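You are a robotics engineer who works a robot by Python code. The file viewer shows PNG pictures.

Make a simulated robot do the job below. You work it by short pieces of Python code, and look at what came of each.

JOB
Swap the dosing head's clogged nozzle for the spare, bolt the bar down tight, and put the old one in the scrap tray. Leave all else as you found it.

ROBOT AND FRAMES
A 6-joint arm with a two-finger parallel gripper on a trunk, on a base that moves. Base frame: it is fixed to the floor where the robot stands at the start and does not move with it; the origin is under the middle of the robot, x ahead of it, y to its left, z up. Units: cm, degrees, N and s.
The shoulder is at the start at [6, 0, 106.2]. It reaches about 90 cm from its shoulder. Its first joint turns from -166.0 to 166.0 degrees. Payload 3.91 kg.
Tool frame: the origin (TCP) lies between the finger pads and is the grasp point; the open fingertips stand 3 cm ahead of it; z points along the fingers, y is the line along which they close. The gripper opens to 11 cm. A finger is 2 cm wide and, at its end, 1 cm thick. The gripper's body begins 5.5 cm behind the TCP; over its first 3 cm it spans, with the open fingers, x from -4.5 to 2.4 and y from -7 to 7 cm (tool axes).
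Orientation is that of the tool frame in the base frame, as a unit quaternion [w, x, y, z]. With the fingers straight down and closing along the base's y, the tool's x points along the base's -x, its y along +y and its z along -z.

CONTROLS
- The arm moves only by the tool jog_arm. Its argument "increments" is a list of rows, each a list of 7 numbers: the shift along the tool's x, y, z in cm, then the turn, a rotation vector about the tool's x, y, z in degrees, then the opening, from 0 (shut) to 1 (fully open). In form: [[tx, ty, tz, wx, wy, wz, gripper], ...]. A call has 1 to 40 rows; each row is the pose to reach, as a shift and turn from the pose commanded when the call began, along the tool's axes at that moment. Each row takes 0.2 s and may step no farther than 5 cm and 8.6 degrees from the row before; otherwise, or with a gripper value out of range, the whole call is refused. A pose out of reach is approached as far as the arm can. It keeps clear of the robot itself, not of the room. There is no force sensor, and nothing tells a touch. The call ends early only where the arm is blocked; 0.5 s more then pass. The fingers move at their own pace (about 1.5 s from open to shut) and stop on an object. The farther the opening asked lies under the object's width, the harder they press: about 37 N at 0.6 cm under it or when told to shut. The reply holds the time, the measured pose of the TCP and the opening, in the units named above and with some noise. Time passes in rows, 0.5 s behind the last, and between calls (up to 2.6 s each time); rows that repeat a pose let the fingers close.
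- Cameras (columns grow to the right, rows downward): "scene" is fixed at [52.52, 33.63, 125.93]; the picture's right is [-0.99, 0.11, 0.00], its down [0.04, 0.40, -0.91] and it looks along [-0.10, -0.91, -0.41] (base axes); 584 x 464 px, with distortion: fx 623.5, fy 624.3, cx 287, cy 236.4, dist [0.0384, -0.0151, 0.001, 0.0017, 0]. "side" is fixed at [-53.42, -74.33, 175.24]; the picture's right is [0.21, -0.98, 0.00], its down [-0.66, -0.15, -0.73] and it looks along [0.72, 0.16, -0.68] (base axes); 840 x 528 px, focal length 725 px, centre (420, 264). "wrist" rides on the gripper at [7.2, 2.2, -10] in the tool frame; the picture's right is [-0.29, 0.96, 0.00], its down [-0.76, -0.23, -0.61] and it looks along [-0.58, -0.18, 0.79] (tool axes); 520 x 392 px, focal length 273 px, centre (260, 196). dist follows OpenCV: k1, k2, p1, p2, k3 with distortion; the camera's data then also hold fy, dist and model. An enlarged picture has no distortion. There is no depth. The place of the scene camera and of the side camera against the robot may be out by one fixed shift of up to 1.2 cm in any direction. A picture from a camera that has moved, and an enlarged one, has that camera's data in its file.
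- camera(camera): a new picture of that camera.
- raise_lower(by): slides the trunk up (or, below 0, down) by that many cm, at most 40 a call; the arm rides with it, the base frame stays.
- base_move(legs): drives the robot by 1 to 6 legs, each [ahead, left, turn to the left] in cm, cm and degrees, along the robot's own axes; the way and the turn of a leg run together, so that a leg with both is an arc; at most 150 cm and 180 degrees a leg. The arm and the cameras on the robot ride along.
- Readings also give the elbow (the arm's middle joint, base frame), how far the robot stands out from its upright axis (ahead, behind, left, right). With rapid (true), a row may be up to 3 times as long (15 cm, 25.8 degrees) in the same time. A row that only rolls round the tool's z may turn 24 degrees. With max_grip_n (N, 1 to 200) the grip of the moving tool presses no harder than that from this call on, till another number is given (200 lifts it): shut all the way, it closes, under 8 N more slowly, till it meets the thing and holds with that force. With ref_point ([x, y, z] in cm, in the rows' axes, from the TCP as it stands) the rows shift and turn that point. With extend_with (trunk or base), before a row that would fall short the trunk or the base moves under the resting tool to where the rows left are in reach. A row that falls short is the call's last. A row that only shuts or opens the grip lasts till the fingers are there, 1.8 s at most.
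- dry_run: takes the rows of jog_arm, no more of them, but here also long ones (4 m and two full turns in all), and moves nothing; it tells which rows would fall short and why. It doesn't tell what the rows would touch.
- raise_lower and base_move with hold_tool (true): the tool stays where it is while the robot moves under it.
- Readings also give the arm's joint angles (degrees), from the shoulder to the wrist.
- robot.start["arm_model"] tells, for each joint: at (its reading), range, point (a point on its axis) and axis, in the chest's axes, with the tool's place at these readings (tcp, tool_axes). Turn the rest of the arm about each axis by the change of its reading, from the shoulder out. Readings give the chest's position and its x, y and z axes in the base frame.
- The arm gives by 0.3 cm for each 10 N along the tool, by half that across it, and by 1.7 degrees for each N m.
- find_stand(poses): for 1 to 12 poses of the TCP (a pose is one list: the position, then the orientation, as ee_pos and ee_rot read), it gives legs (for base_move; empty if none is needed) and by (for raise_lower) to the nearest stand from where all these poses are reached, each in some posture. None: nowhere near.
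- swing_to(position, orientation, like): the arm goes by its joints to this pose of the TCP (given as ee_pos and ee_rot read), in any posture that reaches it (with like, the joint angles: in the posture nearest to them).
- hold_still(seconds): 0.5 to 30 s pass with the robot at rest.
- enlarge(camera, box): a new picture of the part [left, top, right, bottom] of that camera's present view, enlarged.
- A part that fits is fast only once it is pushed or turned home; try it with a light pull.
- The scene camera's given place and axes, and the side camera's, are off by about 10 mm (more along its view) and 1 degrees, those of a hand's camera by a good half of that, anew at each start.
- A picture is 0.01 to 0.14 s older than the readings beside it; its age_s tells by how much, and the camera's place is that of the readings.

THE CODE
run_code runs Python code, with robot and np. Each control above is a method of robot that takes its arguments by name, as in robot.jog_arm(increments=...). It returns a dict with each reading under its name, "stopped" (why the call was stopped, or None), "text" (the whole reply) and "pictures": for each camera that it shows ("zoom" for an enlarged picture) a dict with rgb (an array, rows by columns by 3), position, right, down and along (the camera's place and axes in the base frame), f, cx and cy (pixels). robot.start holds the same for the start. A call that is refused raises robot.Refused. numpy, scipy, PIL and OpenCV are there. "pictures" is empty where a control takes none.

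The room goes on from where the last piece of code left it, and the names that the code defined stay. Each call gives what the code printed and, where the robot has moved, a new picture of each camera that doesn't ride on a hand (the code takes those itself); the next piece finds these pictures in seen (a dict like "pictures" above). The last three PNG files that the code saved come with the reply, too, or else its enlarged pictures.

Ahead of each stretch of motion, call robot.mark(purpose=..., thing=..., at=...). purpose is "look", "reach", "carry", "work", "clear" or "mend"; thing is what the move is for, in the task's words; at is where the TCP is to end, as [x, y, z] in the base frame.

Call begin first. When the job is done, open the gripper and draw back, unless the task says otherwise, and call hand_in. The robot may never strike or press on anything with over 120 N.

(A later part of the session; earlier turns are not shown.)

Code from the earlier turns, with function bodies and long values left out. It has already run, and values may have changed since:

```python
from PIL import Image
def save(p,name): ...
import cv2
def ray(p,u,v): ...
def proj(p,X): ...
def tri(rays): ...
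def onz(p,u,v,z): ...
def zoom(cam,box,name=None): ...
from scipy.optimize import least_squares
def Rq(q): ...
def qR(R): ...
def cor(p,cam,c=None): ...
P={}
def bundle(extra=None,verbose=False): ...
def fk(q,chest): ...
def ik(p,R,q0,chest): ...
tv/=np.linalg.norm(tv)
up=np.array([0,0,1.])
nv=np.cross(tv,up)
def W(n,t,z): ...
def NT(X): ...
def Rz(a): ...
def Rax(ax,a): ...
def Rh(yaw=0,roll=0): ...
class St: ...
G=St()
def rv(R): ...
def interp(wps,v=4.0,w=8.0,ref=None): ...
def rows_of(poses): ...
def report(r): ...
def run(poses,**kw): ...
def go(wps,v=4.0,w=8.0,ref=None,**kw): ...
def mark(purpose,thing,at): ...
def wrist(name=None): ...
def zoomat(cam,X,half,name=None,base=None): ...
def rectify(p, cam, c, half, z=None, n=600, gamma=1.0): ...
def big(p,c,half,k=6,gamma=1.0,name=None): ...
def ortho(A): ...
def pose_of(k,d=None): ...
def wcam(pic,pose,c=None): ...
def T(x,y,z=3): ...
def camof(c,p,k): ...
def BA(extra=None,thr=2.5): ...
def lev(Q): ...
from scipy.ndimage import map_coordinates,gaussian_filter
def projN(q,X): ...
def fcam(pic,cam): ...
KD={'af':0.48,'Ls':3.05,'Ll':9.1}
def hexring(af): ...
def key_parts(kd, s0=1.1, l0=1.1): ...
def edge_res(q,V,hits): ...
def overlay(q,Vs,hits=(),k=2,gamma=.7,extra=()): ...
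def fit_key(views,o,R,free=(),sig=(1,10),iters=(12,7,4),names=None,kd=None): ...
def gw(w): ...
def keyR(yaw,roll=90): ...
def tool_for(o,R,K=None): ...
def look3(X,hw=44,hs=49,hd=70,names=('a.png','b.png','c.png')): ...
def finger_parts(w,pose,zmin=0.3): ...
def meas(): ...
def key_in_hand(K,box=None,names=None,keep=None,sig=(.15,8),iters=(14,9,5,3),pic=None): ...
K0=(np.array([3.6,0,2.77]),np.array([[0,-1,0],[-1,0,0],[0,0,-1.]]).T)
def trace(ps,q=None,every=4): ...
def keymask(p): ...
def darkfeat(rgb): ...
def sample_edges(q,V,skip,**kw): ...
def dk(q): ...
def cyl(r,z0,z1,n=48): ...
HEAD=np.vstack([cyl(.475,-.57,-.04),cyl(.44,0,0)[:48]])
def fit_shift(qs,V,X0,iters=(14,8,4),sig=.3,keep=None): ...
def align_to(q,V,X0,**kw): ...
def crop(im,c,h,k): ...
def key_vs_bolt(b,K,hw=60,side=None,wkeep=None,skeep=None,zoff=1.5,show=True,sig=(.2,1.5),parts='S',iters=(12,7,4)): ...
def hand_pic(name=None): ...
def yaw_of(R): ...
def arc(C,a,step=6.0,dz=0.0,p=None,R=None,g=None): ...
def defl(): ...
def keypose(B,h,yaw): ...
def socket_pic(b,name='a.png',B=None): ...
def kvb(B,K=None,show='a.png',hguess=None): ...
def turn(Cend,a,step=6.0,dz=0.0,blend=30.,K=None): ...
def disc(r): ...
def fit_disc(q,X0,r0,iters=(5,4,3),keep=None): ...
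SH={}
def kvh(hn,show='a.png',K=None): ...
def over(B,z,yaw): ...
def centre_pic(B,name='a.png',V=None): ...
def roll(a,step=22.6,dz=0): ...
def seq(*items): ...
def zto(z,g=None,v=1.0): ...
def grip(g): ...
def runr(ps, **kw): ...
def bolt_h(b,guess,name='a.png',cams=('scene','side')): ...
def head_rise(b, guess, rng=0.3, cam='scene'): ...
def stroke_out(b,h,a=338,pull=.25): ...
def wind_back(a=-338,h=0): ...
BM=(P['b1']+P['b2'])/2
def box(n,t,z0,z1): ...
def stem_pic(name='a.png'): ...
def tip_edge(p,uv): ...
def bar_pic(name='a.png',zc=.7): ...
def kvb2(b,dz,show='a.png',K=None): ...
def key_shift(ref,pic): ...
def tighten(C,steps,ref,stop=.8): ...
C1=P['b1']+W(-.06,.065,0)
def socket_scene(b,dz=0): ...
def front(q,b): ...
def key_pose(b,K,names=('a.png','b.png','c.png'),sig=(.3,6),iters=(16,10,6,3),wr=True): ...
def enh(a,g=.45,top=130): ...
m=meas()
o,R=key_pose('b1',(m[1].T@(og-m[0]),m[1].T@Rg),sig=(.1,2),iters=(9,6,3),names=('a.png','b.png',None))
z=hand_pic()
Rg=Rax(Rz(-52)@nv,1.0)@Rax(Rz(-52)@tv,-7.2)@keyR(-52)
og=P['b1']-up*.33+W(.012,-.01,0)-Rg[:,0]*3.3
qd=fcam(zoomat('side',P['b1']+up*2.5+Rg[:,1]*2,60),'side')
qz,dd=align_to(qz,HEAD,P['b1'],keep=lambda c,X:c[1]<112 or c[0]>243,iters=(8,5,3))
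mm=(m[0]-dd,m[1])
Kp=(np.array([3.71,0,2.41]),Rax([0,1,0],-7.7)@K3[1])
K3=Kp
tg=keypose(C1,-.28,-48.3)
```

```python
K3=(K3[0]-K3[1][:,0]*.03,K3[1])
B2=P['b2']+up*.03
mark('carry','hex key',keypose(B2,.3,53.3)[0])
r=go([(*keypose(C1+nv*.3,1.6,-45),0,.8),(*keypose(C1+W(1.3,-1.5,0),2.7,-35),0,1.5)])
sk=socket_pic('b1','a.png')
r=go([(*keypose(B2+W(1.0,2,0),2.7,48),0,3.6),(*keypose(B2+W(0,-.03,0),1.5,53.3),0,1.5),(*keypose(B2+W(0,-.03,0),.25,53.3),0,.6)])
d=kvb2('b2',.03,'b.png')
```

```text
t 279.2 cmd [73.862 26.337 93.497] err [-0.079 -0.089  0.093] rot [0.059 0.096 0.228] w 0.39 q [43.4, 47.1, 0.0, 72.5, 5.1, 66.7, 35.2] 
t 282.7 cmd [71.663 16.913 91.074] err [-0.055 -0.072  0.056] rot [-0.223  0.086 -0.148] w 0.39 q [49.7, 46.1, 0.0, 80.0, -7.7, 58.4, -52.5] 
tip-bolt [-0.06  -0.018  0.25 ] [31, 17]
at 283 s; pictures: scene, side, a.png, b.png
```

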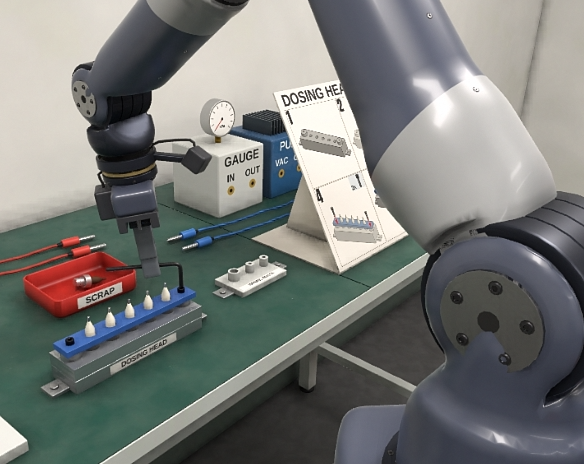

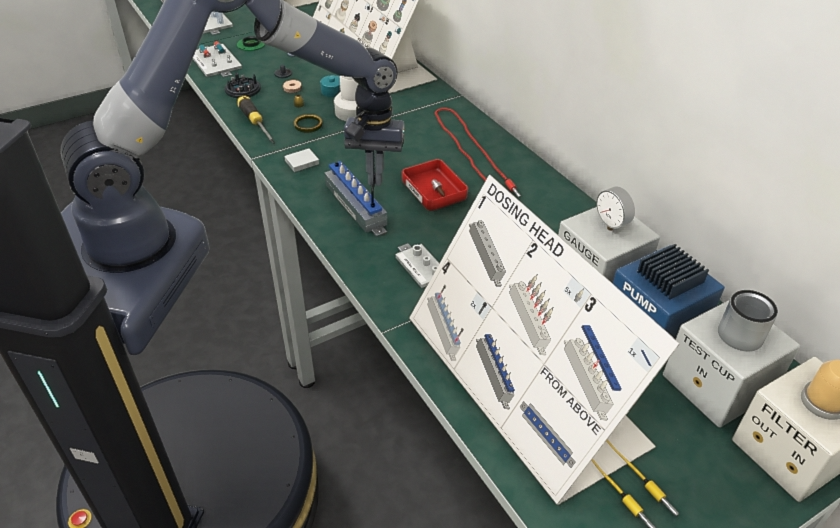

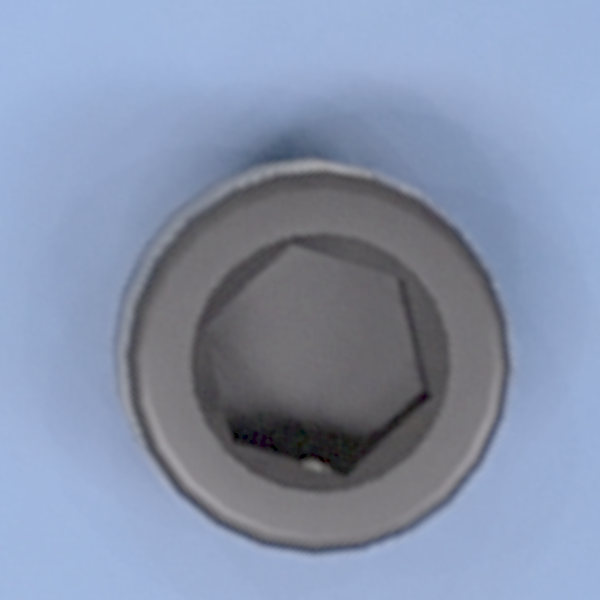

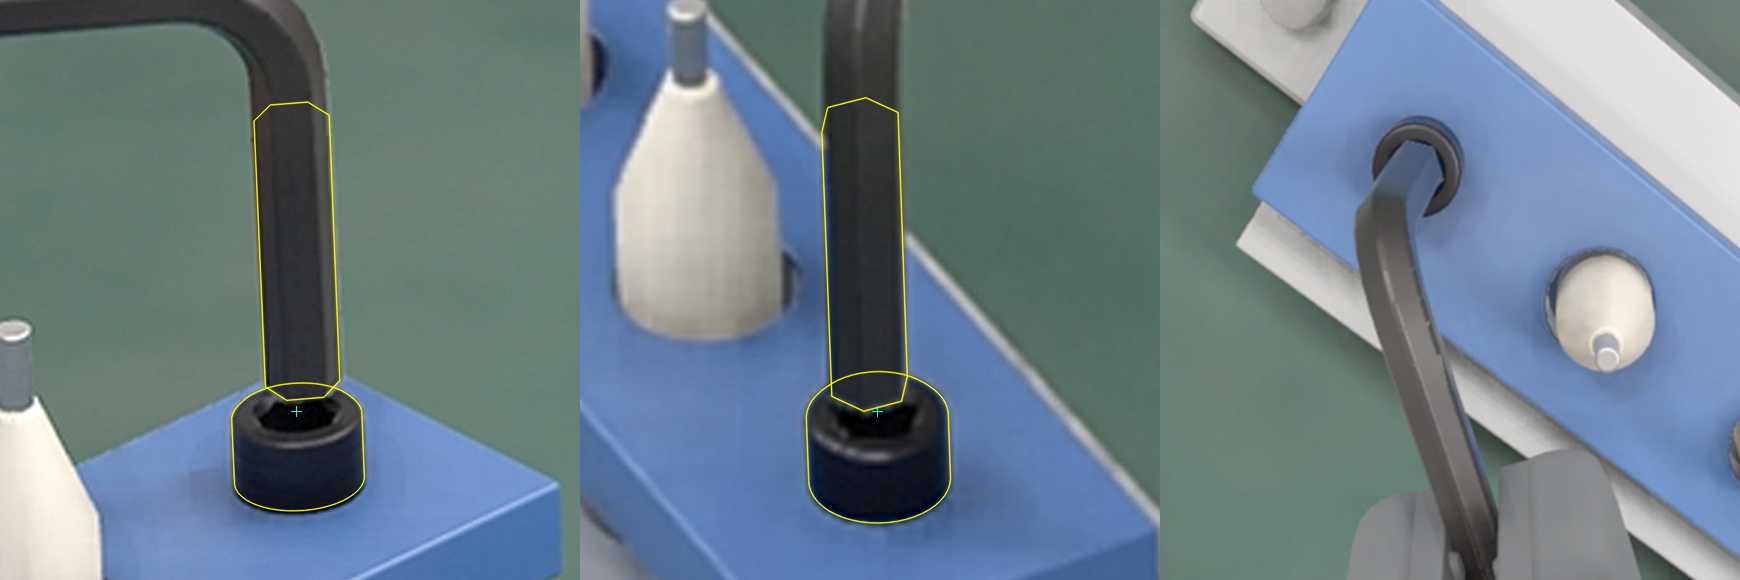

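```python
mark('work','right bolt',G.p+W(.06,.018,-.6))
r=go([(G.p+W(.06,0.018,-.15),None,0,.2),(G.p+W(.06,0.018,-.6),None,0,.2)]);print(*defl())
d=kvb2('b2',.03);Hs2=hand_pic()
def hi_pic():
    p=zoom('wrist',[222,68,266,101]);return enh(p['rgb'].astype(float),.6)
# true hand yaw from the bar's long edges in the hand picture
def true_pose(dbg=None):
    z=zoom('wrist',[150,0,330,170]);m=(G.p.copy(),G.R.copy());C=G.p+G.R@K3[0]
    V=BARV
    def cam(x):
        Q=Rz(x[2]);return wcam(z,(C+Q@(m[0]-C)+W(x[0],x[1],0),Q@m[1]))
    def blue(rgb): im=rgb.astype(float);f=np.clip((im[...,2]-im[...,0])*2,0,100);return np.repeat(f[...,None],3,2)
    x=np.zeros(3)
    hk=[cv2.convexHull(projN(cam(x),X).astype('f4')) for X in [G.p+(K3[0]+np.array([[s,l,n] for s in(-.4,.4) for l in(-.4,9) for n in(-.35,.35)])@K3[1].T)@G.R.T,G.p+np.array([[a,b,c] for a in(-1.2,1.2) for b in(-1.8,1.8) for c in(-4,3.2)])@G.R.T]+[cyl(.75,85,87.5)+P[k]*[1,1,0] for k in('n1','n2','n4','n5')]]
    keep=lambda c,X:all(cv2.pointPolygonTest(h_,(float(c[0]),float(c[1])),True)<-4 for h_ in hk)
    for rng in(8,4,3):
        q=cam(x);q['feat']=blue;h=sample_edges(q,V,lambda a,b:False,rng=rng,step=4,keep=keep)
        s=least_squares(lambda x:edge_res(cam(x),V,h),x,loss='cauchy');x=s.x
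    if dbg: Image.fromarray(overlay(cam(x),[V],h)).save(dbg)
    return x,len(h),np.median(np.abs(s.fun))
bd=(P['b1']-P['b2'])*[1,1,0];bd/=np.linalg.norm(bd);bn=np.cross(bd,up)
BARV=np.array([BM*[1,1,0]+a*bn*1.385+b*bd*9.49+bd*.05+up*zz for a in(-1,1) for b in(-1,1) for zz in(84.3,85.05)])
print(true_pose('b.png'));Image.fromarray(hi_pic()).save('c.png')
```

```text
t 283.7 cmd [71.723 16.931 90.474] err [-0.158 -0.02  -0.094] rot [-0.187 -0.225  0.096] w 0.39 q [49.6, 46.7, 0.0, 80.2, -7.9, 57.5, -52.3] 
[ 0.21 -0.13  0.24 -0.29 -0.17  0.28] [-0.246 -0.079 -0.291]
tip-bolt [ 0.003  0.007 -0.35 ] [31, 15]
(array([-0.052,  0.075,  0.04 ]), 145, np.float64(0.14224800648875657))
at 284 s; pictures: scene, side, a.png, b.png, c.png
```

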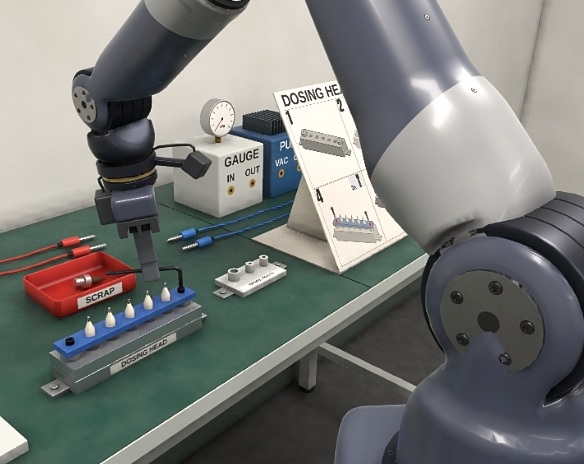

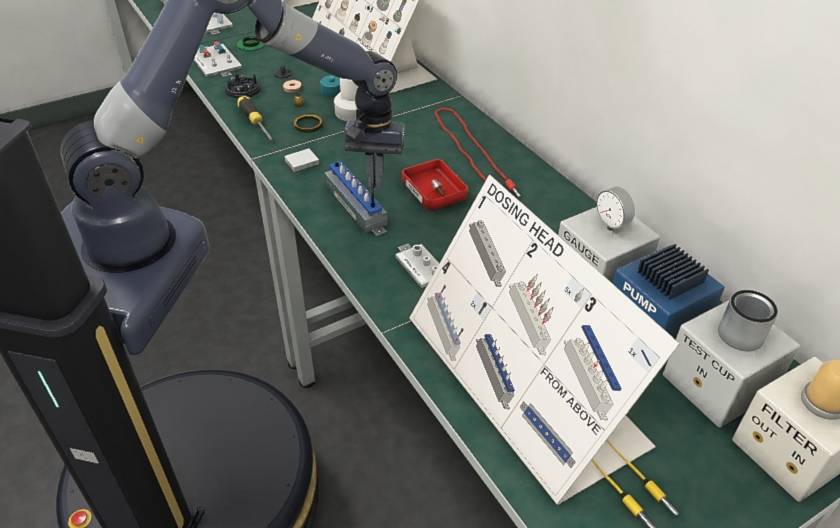

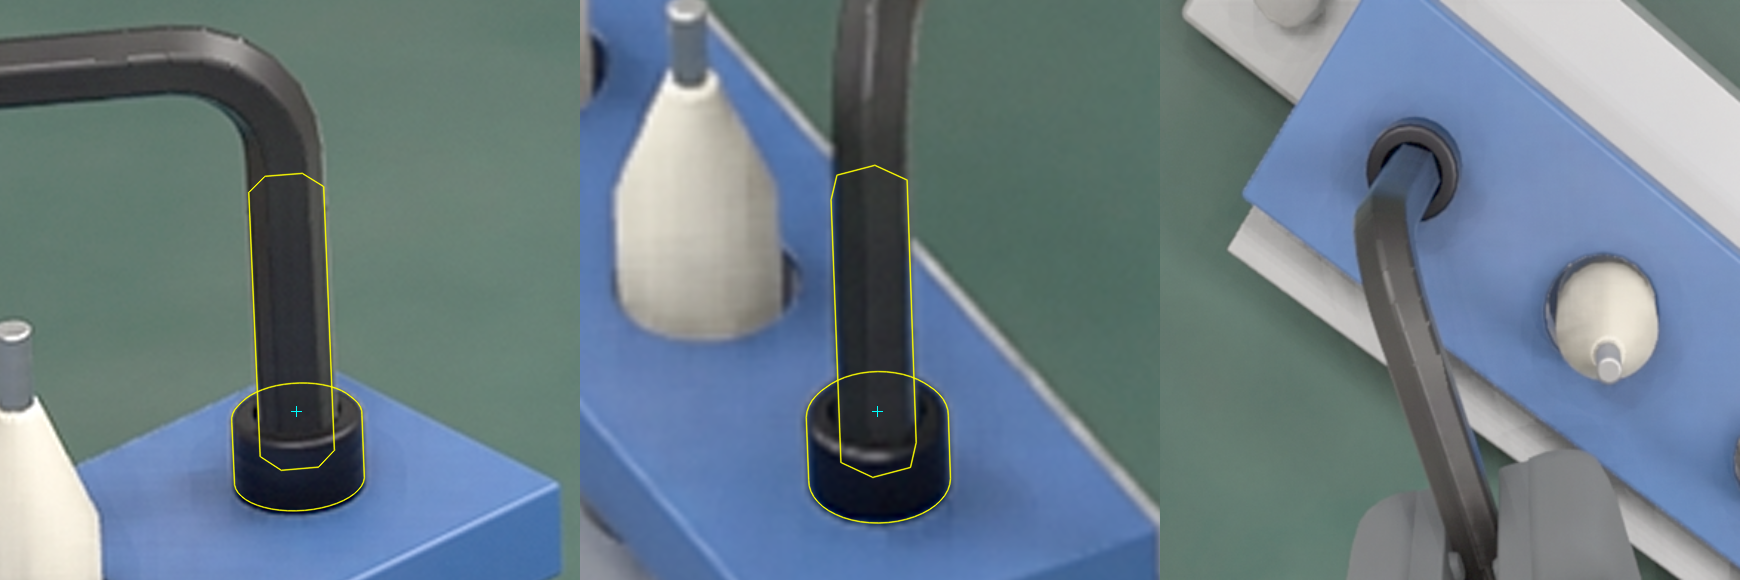

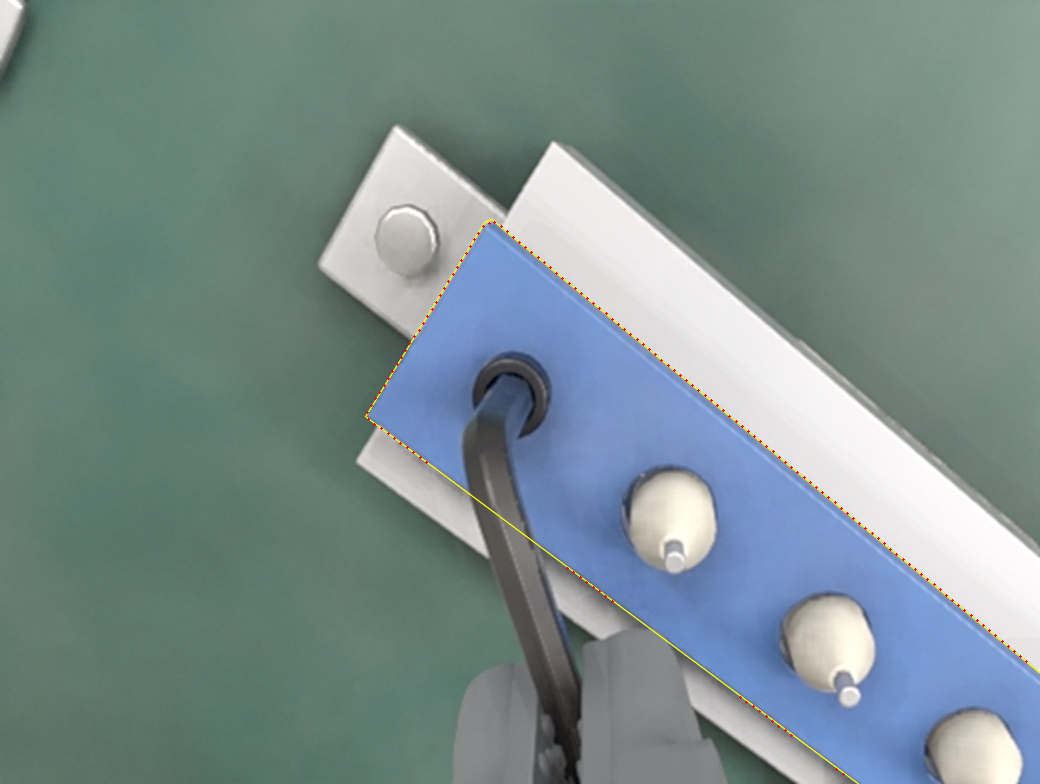

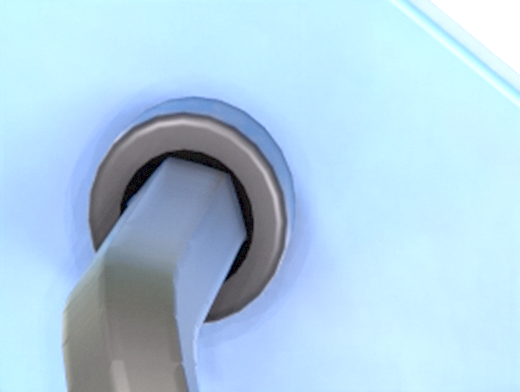

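```python
def fine_rise(b):
    q=fcam(zoomat('scene',P[b],18),'scene');q['position']=q['position']-SH[b,'scene']
    u=q['position']-P[b];u[2]=0;u/=np.linalg.norm(u);s=np.cross(up,u)
    g=gaussian_filter(q['rgb'][...,0].astype(float),1);zs=np.arange(-.1,.12,.002)
    a=np.radians(np.linspace(-12,25,30));ring=.455*(np.cos(a)[:,None]*u+np.sin(a)[:,None]*s)
    v=np.array([map_coordinates(g,projN(q,P[b]+ring+up*z)[:,::-1].T,order=3).mean() for z in zs])
    w=np.clip(v-(v.max()*.6+np.median(v)*.4),0,None);return round(float(zs@w/w.sum())+.012,4)
LOG=[]
def tighten2(b,C,steps,stop=.9):
    ims=[]
    for a in steps:
        r=run(turn(C,-a,step=6 if a>14 else 5,dz=-min(a,30)/3600,blend=max(a,1)));x,nh,res=true_pose();d=defl()
        y=round(yaw_of(G.R),1);LOG.append((b,y,x,d));print('   yaw',y,'true',x,nh,'jointlag',round(d[1][2]+.3,2),'rise',fine_rise(b));ims.append(hi_pic()[60:340,60:320])
        if r['grip_width']>.44 or x[2]>stop: break
    Image.fromarray(np.hstack(ims[-6:])).save('a.png')
print(fine_rise('b1'),fine_rise('b2'))
C2=P['b2']+W(.02,-.01,0)
mark('work','right bolt',arc(C2,-110)[-1][0])
tighten2('b2',C2,[48,20,14,14,14])
```

```text
-0.0081 0.0117
t 285.7 cmd [73.275 14.096 90.465] err [-0.08   0.002  0.035] rot [ 0.137 -0.06   0.127] w 0.39 q [54.8, 50.4, 0.0, 72.6, -1.9, 64.4, -13.1] 
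   yaw 5.3 true [-0.046  0.086  0.344] 174 jointlag 0.01 rise -0.0004
t 286.8 cmd [73.161 12.712 90.46 ] err [-0.018 -0.015  0.14 ] rot [ 0.148 -0.071 -0.203] w 0.39 q [57.3, 50.7, 0.0, 72.0, 0.7, 64.9, 3.2] 
   yaw -14.7 true [-0.04   0.086  0.329] 160 jointlag -0.06 rise -0.0048
t 287.7 cmd [72.801 11.806 90.456] err [-0.047 -0.055  0.144] rot [ 0.101  0.32  -0.183] w 0.39 q [59.1, 50.6, 0.0, 72.4, 2.4, 64.8, 14.7] 
   yaw -28.7 true [-0.046  0.075  0.262] 160 jointlag -0.18 rise -0.0052
t 288.6 cmd [72.232 11.014 90.452] err [-0.062  0.021  0.118] rot [ 0.136 -0.124  0.025] w 0.39 q [60.8, 49.6, 0.0, 74.2, 4.3, 63.0, 25.7] 
   yaw -42.7 true [-0.049  0.085  0.465] 143 jointlag 0.09 rise -0.0058
t 289.5 cmd [71.489 10.384 90.448] err [-0.173 -0.011  0.142] rot [0.105 0.327 0.062] w 0.39 q [62.2, 48.6, 0.0, 76.2, 5.7, 61.3, 37.5] 
   yaw -56.7 true [-0.045  0.091  0.349] 137 jointlag 0.09 rise -0.0064
at 290 s; pictures: scene, side, a.png
```

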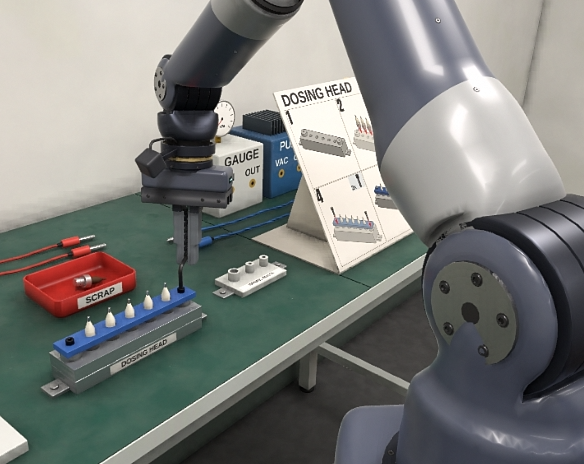

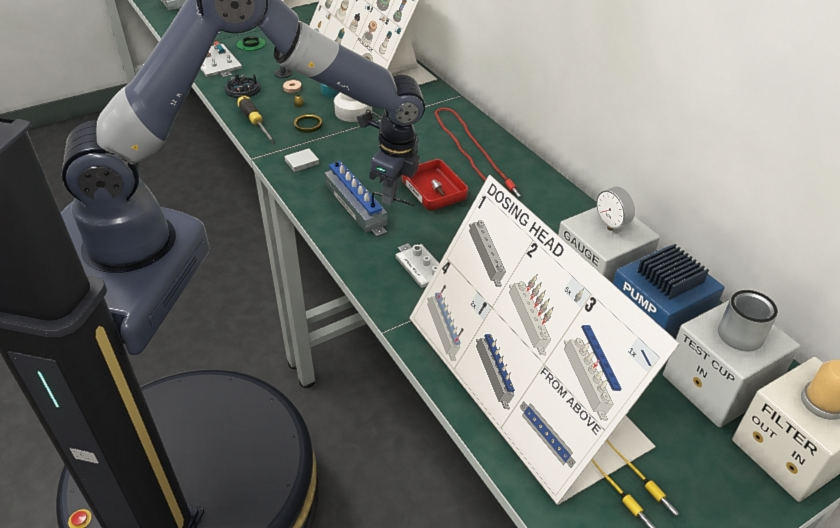

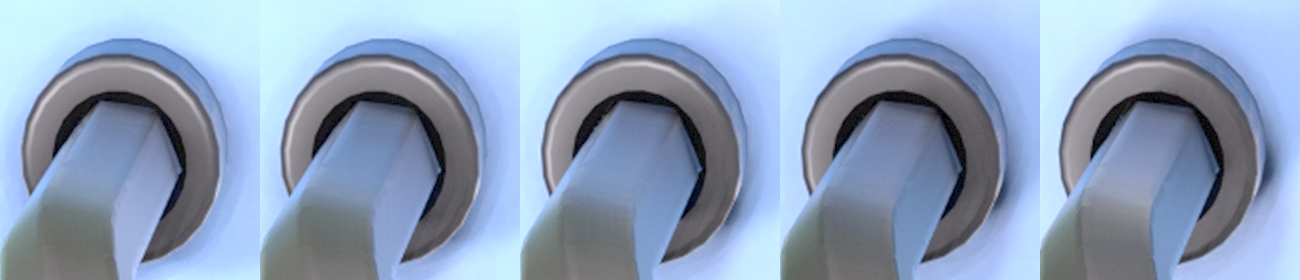

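```python
import inspect
print(NT(G.p), G.g, C1, C2, NT(C1), NT(C2))
print(K3, K0, KD)
```

```text
[71.489 10.384 90.448] 0.0 [ 69.907 -28.659  85.636] [ 58.153 -40.102  85.632] [69.286 30.131 85.636] [69.293 13.726 85.632]
(array([3.714, 0.   , 2.38 ]), array([[-0.134, -0.991,  0.   ],
       [ 0.   ,  0.   , -1.   ],
       [ 0.991, -0.134,  0.   ]])) (array([3.6 , 0.  , 2.77]), array([[ 0., -1.,  0.],
       [-1.,  0.,  0.],
       [ 0.,  0., -1.]])) {'af': 0.47, 'Ls': 3.3, 'Ll': 9.15}
at 290 s; pictures: none, as the robot has not moved
```

```python
for l in LOG: print(l[0],l[1],np.round(l[2],2),l[3][0],np.round(l[3][1],2))
mark('work','bolt of the bar',G.p)
tighten2('b2',C2,[15,12])
print(G.r['grip_width'])
```

```text
b2 5.3 [-0.05  0.09  0.34] [ 0.4  -0.22  0.14  0.12 -0.02 -0.18] [ 0.11 -0.12 -0.29]
b2 -14.7 [-0.04  0.09  0.33] [ 0.37 -0.19  0.06  0.15  0.03 -0.09] [ 0.12 -0.13 -0.36]
b2 -28.7 [-0.05  0.08  0.26] [ 0.41  0.05 -0.23  0.06  0.54  0.05] [ 0.13  0.33 -0.48]
b2 -42.7 [-0.05  0.08  0.47] [ 0.44 -0.19  0.05  0.21  0.07 -0.35] [ 0.19 -0.15 -0.21]
b2 -56.7 [-0.05  0.09  0.35] [ 0.34 -0.07 -0.19 -0.05  0.36 -0.07] [ 0.02  0.09 -0.21]
t 290.5 cmd [70.549  9.929 90.444] err [-0.048  0.121  0.096] rot [ 0.303 -0.077  0.435] w 0.39 q [63.6, 47.1, 0.0, 79.3, 7.6, 58.4, 49.4] 
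   yaw -71.7 true [-0.02   0.092  0.809] 135 jointlag 0.52 rise -0.0071
t 291.5 cmd [69.732  9.751 90.441] err [-0.118 -0.01   0.049] rot [-0.027 -0.209  0.299] w 0.39 q [64.3, 45.5, 0.0, 82.3, 8.4, 55.6, 60.2] 
   yaw -83.7 true [-0.017  0.06   0.79 ] 133 jointlag 0.33 rise -0.0075
0.39
at 291 s; pictures: scene, side, a.png
```

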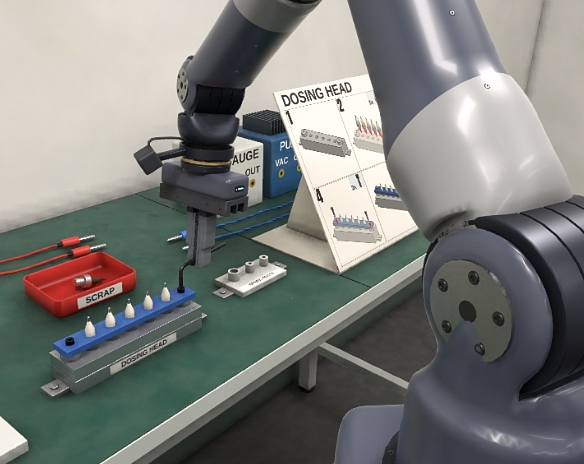

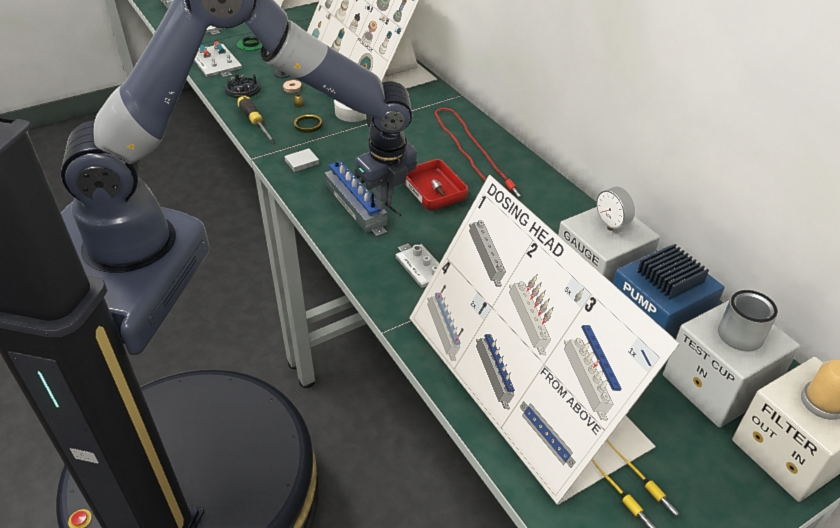

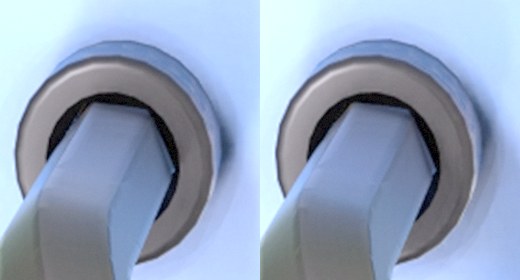

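```python
tighten2('b2',C2,[12,12,12],stop=1.1)
print(G.r['grip_width'])
```

```text
t 292.4 cmd [68.896  9.747 90.437] err [-0.152 -0.025  0.083] rot [-0.04  -0.268  0.235] w 0.39 q [64.9, 44.0, 0.0, 85.3, 9.5, 52.7, 70.7] 
   yaw -95.7 true [0.001 0.056 1.108] 133 jointlag 0.28 rise -0.0084
0.39
at 292 s; pictures: scene, side, a.png
```

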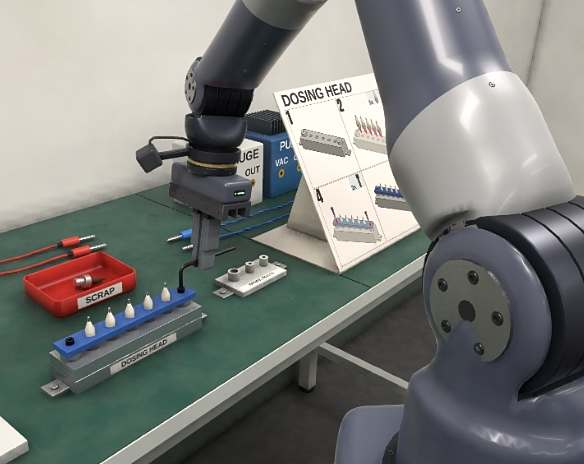

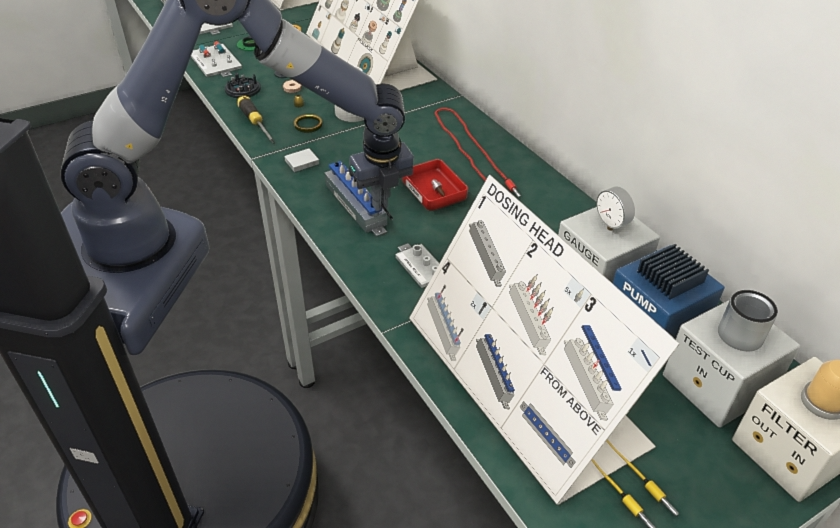

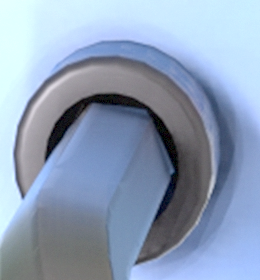

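```python
print([k for k in vars(G)] if hasattr(G,'__dict__') else G)
print(kvb2('b2',0))
print(fine_rise('b1'),fine_rise('b2'))
```

```text
['p', 'R', 'g', 'log', 'r', 'L']
tip-bolt [ 0.004 -0.013 -0.356] [31, 13]
[-0.007 -0.012 -0.356]
-0.0139 -0.0085
at 292 s; pictures: a.png
```

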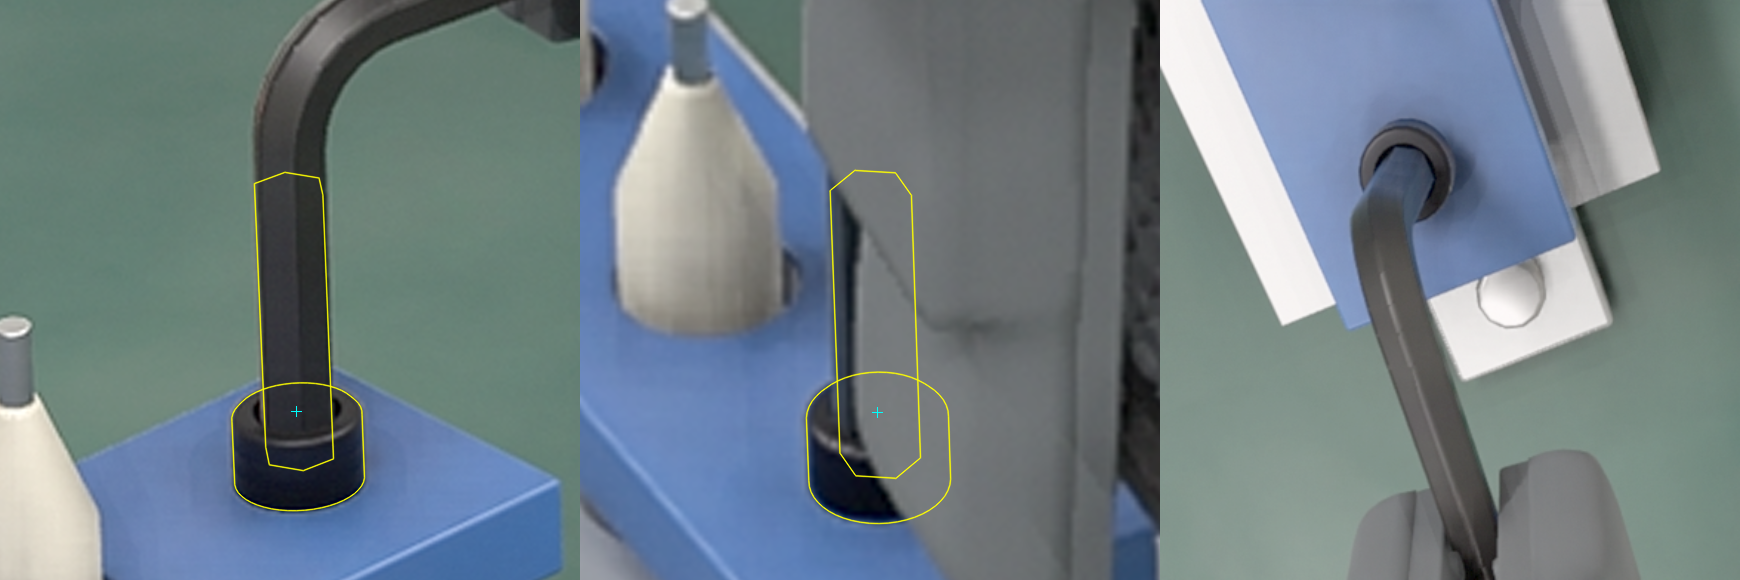

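```python
print(len(G.log),type(G.log[-1]),[type(x) for x in G.log[-1]] if isinstance(G.log[-1],(list,tuple)) else '')
for e in G.log[-24:]:
    try:
        p,R=e[0],e[1]
        tip=p+R@(K3[0]+K3[1][:,0]*KD['Ls'])
        print(NT(p),round(yaw_of(R),1),'tip',NT(tip))
    except Exception as ex: print(ex);break
im=socket_pic('b1',name=None) if False else None
zoomat('scene',P['b1'],14,'a.png')
```

```text
120 <class 'tuple'> [<class 'numpy.ndarray'>, <class 'numpy.ndarray'>, <class 'numpy.ndarray'>, <class 'numpy.ndarray'>, <class 'list'>, <class 'float'>]
[72.938 30.585 90.365] 7.1 tip [69.691 30.181 84.714]
[72.965 30.073 90.363] -0.9 tip [69.694 30.124 84.712]
[72.922 29.561 90.36 ] -8.9 tip [69.689 30.067 84.71 ]
[72.807 29.061 90.358] -16.9 tip [69.676 30.012 84.708]
[72.65  28.64  90.356] -23.9 tip [69.659 29.965 84.706]
[72.444 28.241 90.354] -30.9 tip [69.636 29.921 84.704]
[72.19  27.87  90.352] -37.9 tip [69.608 29.88  84.702]
[71.893 27.533 90.35 ] -44.9 tip [69.575 29.843 84.7  ]
[71.557 27.235 90.349] -51.9 tip [69.538 29.809 84.698]
[71.557 27.235 91.749] -51.9 tip [69.538 29.809 86.098]
[71.557 27.235 90.999] -51.9 tip [69.538 29.809 85.348]
[71.946 27.144 90.547] -48.3 tip [69.286 30.131 85.386]
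[71.946 27.144 90.997] -48.3 tip [69.286 30.131 85.836]
[73.862 26.337 93.497] -35.0 tip [70.586 28.631 88.336]
[71.663 16.913 91.074] 53.3 tip [69.273 13.706 85.912]
[71.723 16.931 90.474] 53.3 tip [69.333 13.724 85.312]
[73.275 14.096 90.465] 5.3 tip [69.293 13.726 85.304]
[73.161 12.712 90.46 ] -14.7 tip [69.293 13.726 85.299]
[72.801 11.806 90.456] -28.7 tip [69.293 13.726 85.295]
[72.232 11.014 90.452] -42.7 tip [69.293 13.726 85.291]
[71.489 10.384 90.448] -56.7 tip [69.293 13.726 85.287]
[70.549  9.929 90.444] -71.7 tip [69.293 13.726 85.283]
[69.732  9.751 90.441] -83.7 tip [69.293 13.726 85.279]
[68.896  9.747 90.437] -95.7 tip [69.293 13.726 85.276]
at 292 s; pictures: a.png
```

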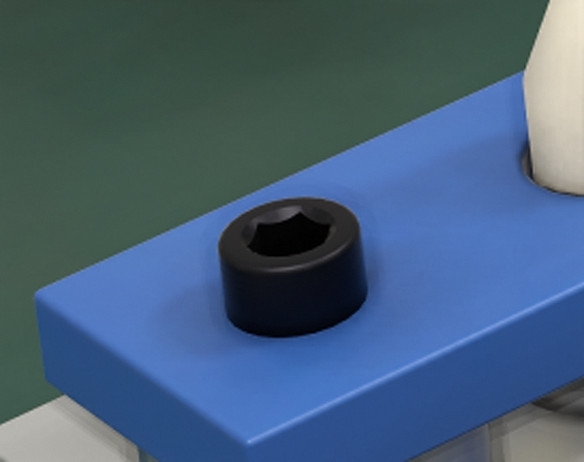

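```python
def tipof(p=None,R=None,K=None):
    K=K or K3;p=G.p if p is None else p;R=G.R if R is None else R
    return p+R@(K[0]+K[1][:,0]*KD['Ls'])
ps=turn(C2,4.6,step=6);p,R,g=ps[-1];ps.append((p+up*.47,R,g))
mark('clear','bolt of the bar',ps[-1][0])
run(ps)
kvb2('b2',0)
```

```text
t 293.7 cmd [69.216  9.728 90.907] err [-0.035  0.1    0.103] rot [ 0.033 -0.084 -0.17 ] w 0.39 q [64.6, 44.1, 0.0, 84.0, 9.1, 54.5, 67.1] 
tip-bolt [0.061 0.067 0.114] [32, 12]
at 294 s; pictures: scene, side, a.png
```

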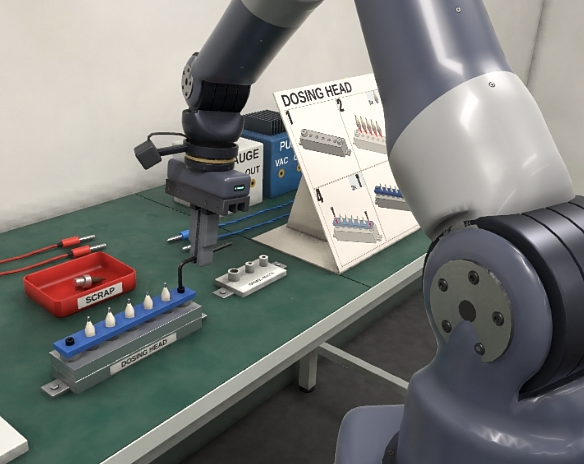

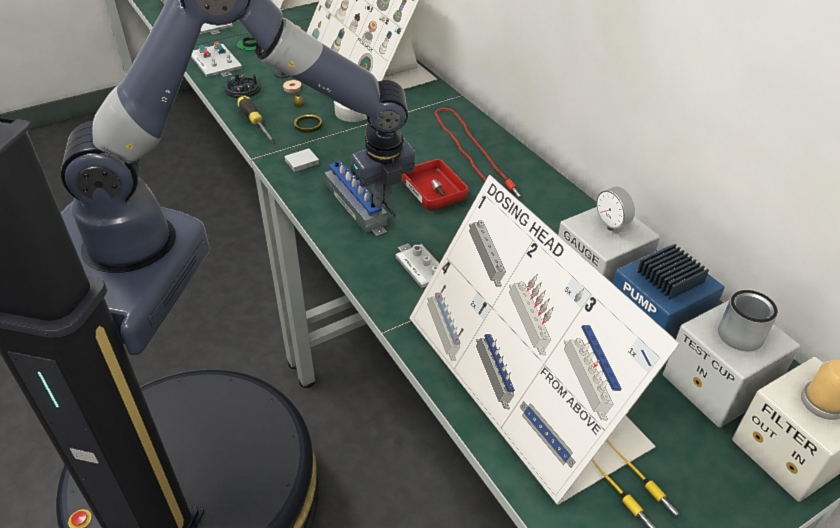

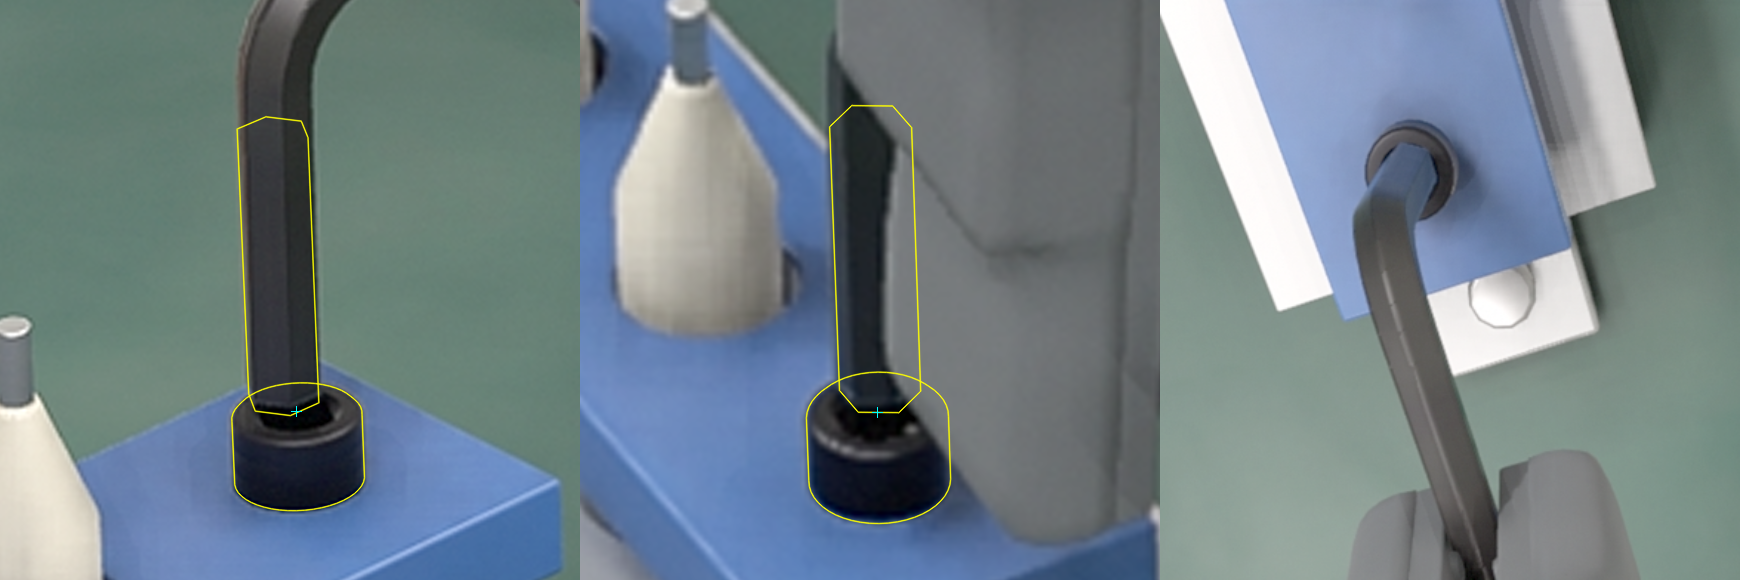

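```python
ref=K3[0]+K3[1][:,0]*KD['Ls']
def kp(tip,yaw): return keypose(tip,0,yaw)
a=kp(W(69.5,14.0,88.2),-80);b_=kp(W(70.2,22,88.6),-35);c=kp(W(69.4,29.8,88.2),8);d=kp(C1+up*.26,12.3)
ps=interp([(*a,0,1.5),(*b_,0,2.5),(*c,0,2.5),(*d,0,.9)],w=8,ref=ref)
print(len(ps));trace(ps)
mark('reach','bolt of the bar',ps[-1][0])
run(ps)
e=kvb2('b1',0)
```

```text
17
0 [64. 44.  0. 82.  8. 57. 63.] 0.0
4 [57. 45.  0. 77.  6. 64. 43.] 0.0
8 [48. 47.  0. 73.  4. 67. 24.] 0.0
12 [39. 48.  0. 71.  1. 68.  6.] 0.0
16 [36. 50.  0. 72. -0. 65. -2.] 0.0
t 298.1 cmd [73.194 30.983 91.057] err [ 0.058 -0.018  0.153] rot [ 0.126 -0.096 -0.186] w 0.39 q [36.1, 50.1, 0.0, 71.8, -0.2, 65.8, -2.1] 
tip-bolt [0.099 0.037 0.26 ] [38, 18]
at 298 s; pictures: scene, side, a.png
```

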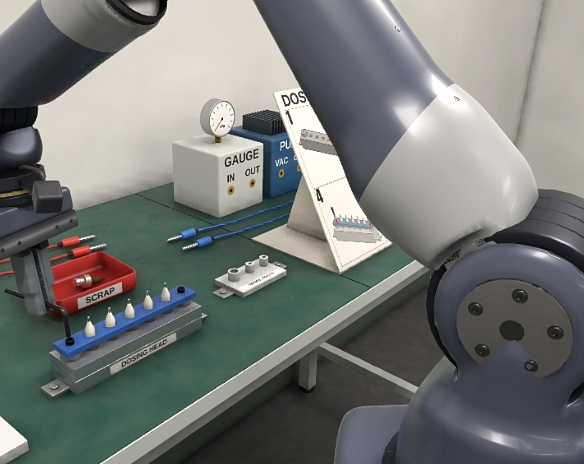

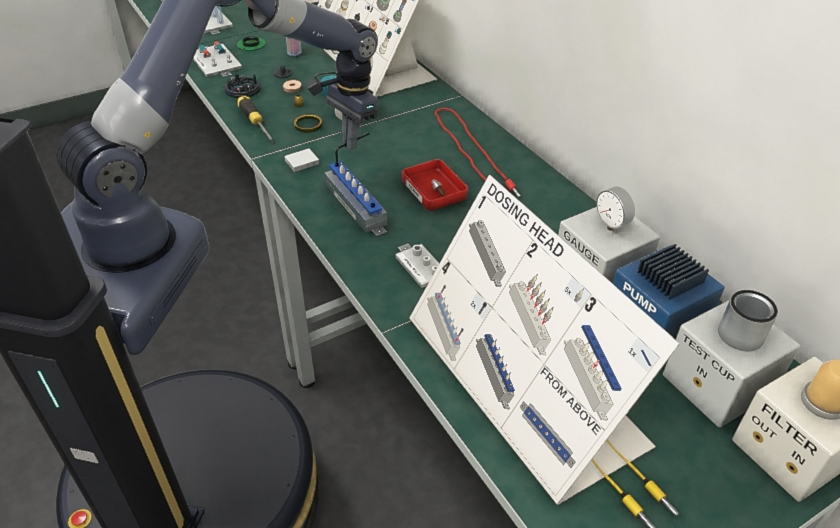

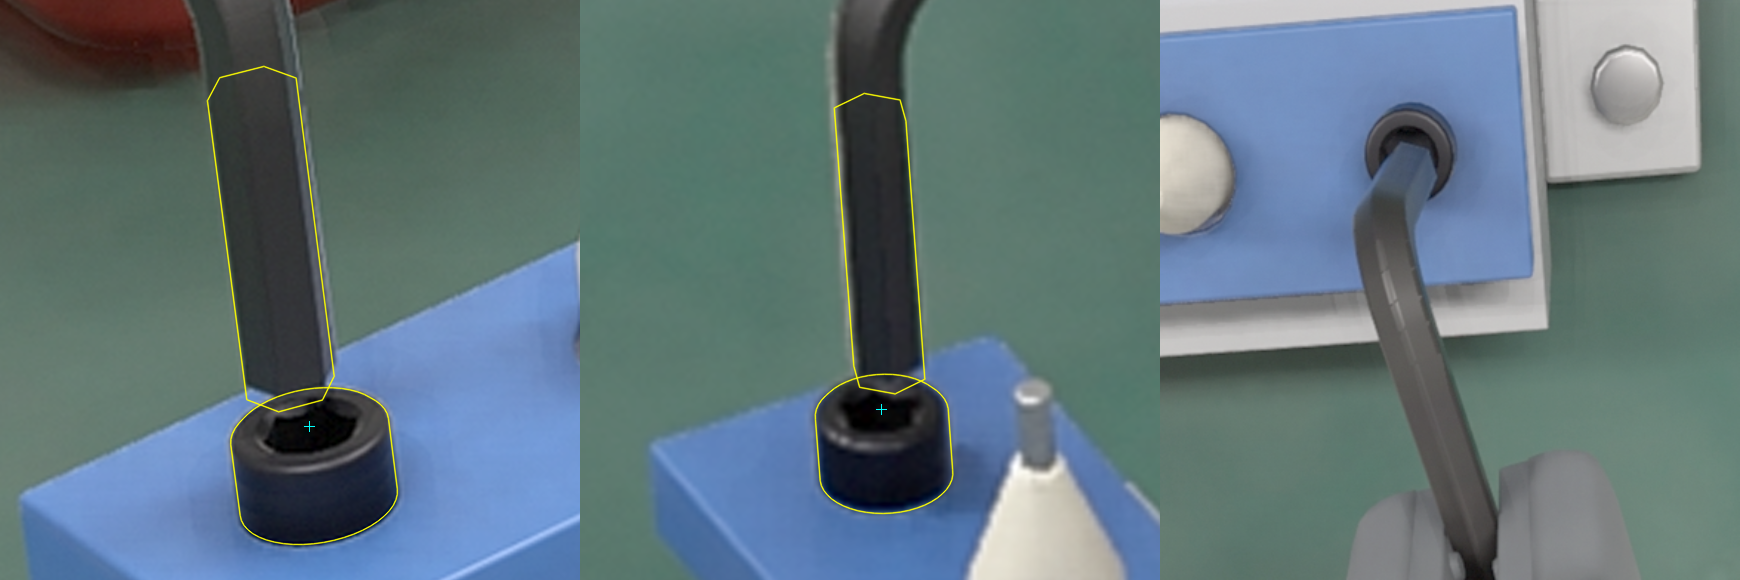

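```python
dxy=-e*[1,1,0]
ps=[(G.p+dxy*.9-up*.15,G.R,0),(G.p+dxy*.9-up*.38,G.R,0),(G.p+dxy*.9-up*.59,G.R,0)]
mark('reach','bolt of the bar',ps[-1][0])
run(ps)
e2=kvb2('b1',0);print(true_pose(),defl(),fine_rise('b1'))
```

```text
t 298.9 cmd [73.105 30.949 90.467] err [ 0.02  -0.057  0.333] rot [ 0.126 -0.096 -0.186] w 0.39 q [36.1, 50.3, 0.0, 72.3, -0.2, 65.0, -2.1] 
tip-bolt [-0.029 -0.023 -0.33 ] [35, 16]
(array([ 0.052,  0.082, -0.008]), 152, np.float64(0.34822833640699663)) (array([ 0.45, -0.32, -0.15,  0.09,  0.37, -0.08]), array([ 0.104, -0.085, -0.421])) -0.0157
at 299 s; pictures: scene, side, a.png
```

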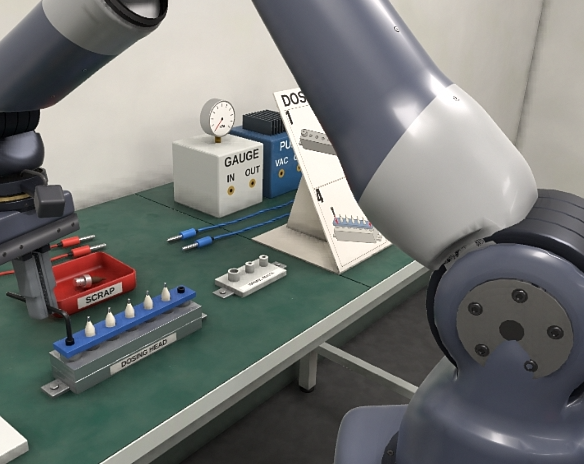

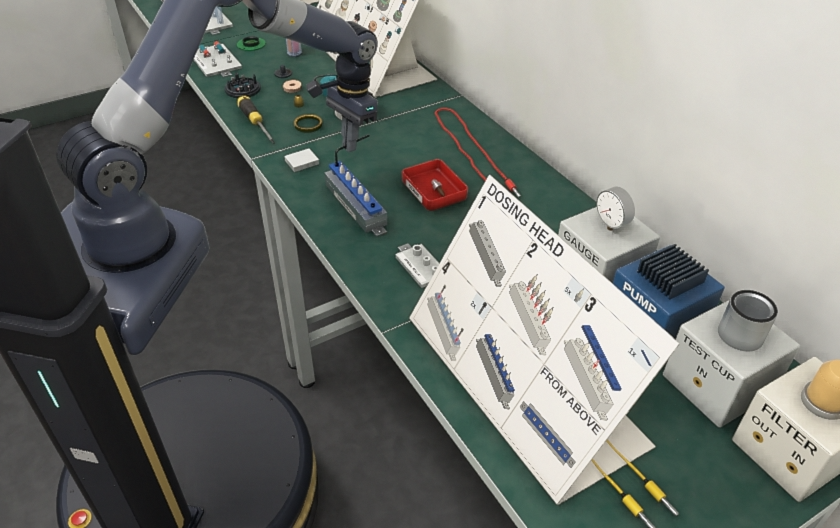

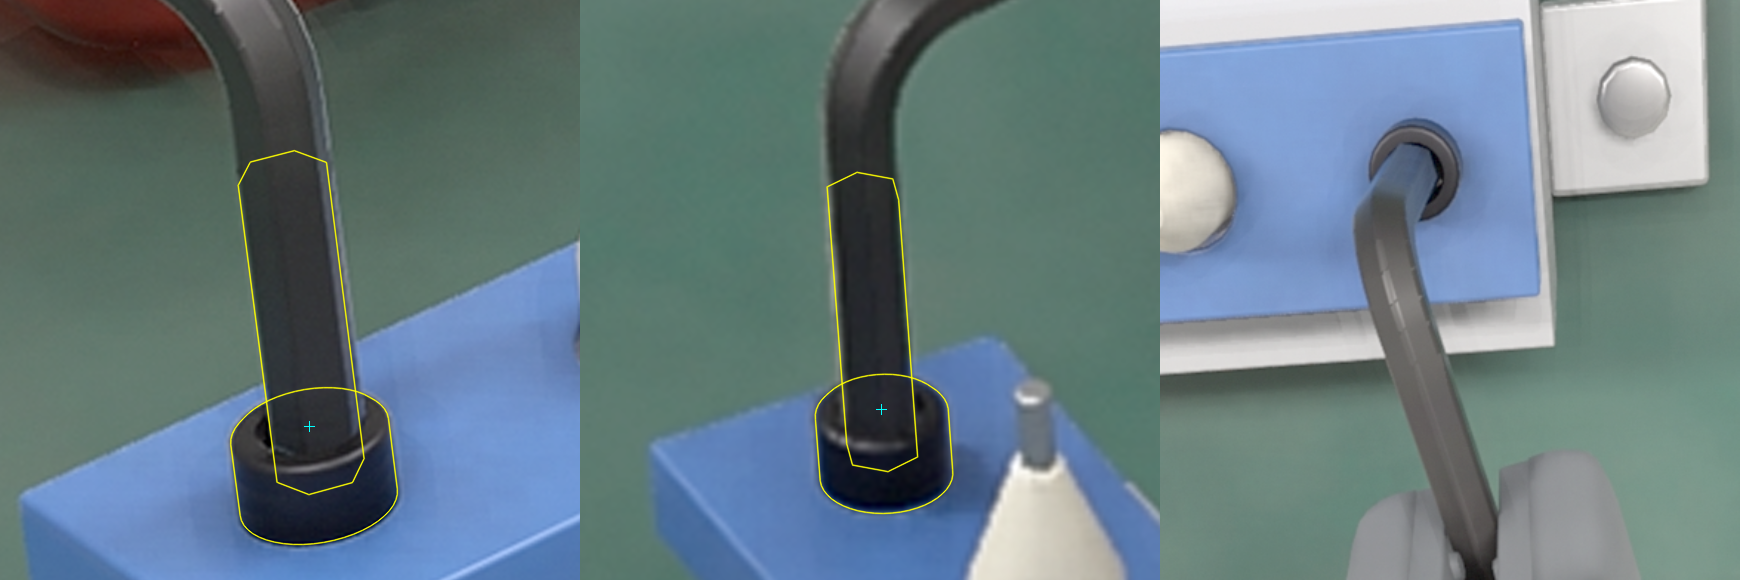

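```python
def key_depth(b,K=None,show='a.png'):
    K=K or K3;B=P[b];o0=G.p+G.R@K[0];R_=G.R@K[1];qs=[]
    for cam,h in(('scene',62),('side',60)):
        q=dk(fcam(zoomat(cam,B+up*2.0,h),cam));q['position']=q['position']-SH[b,cam];qs.append(q)
    ims=[]
    for q in qs:
        k=max(1,int(round(110/(q['f']/np.linalg.norm(B-q['position'])))))
        ims.append(crop(overlay(q,[o0+V@R_.T for V in key_parts(KD).values()]+[HEAD+B],k=k,extra=[B]),projN(q,B+up*2.0+R_[:,1]*1.0)[0],330,k))
    Image.fromarray(np.hstack(ims)).save(show)
key_depth('b1')
zs=[]
for i in range(4):
    r=robot.camera(camera='wrist');zs.append(NT(np.array(r['ee_pos'])-G.p) if 'ee_pos' in r else None)
print(zs)
```

```text
[None, None, None, None]
at 299 s; pictures: a.png
```

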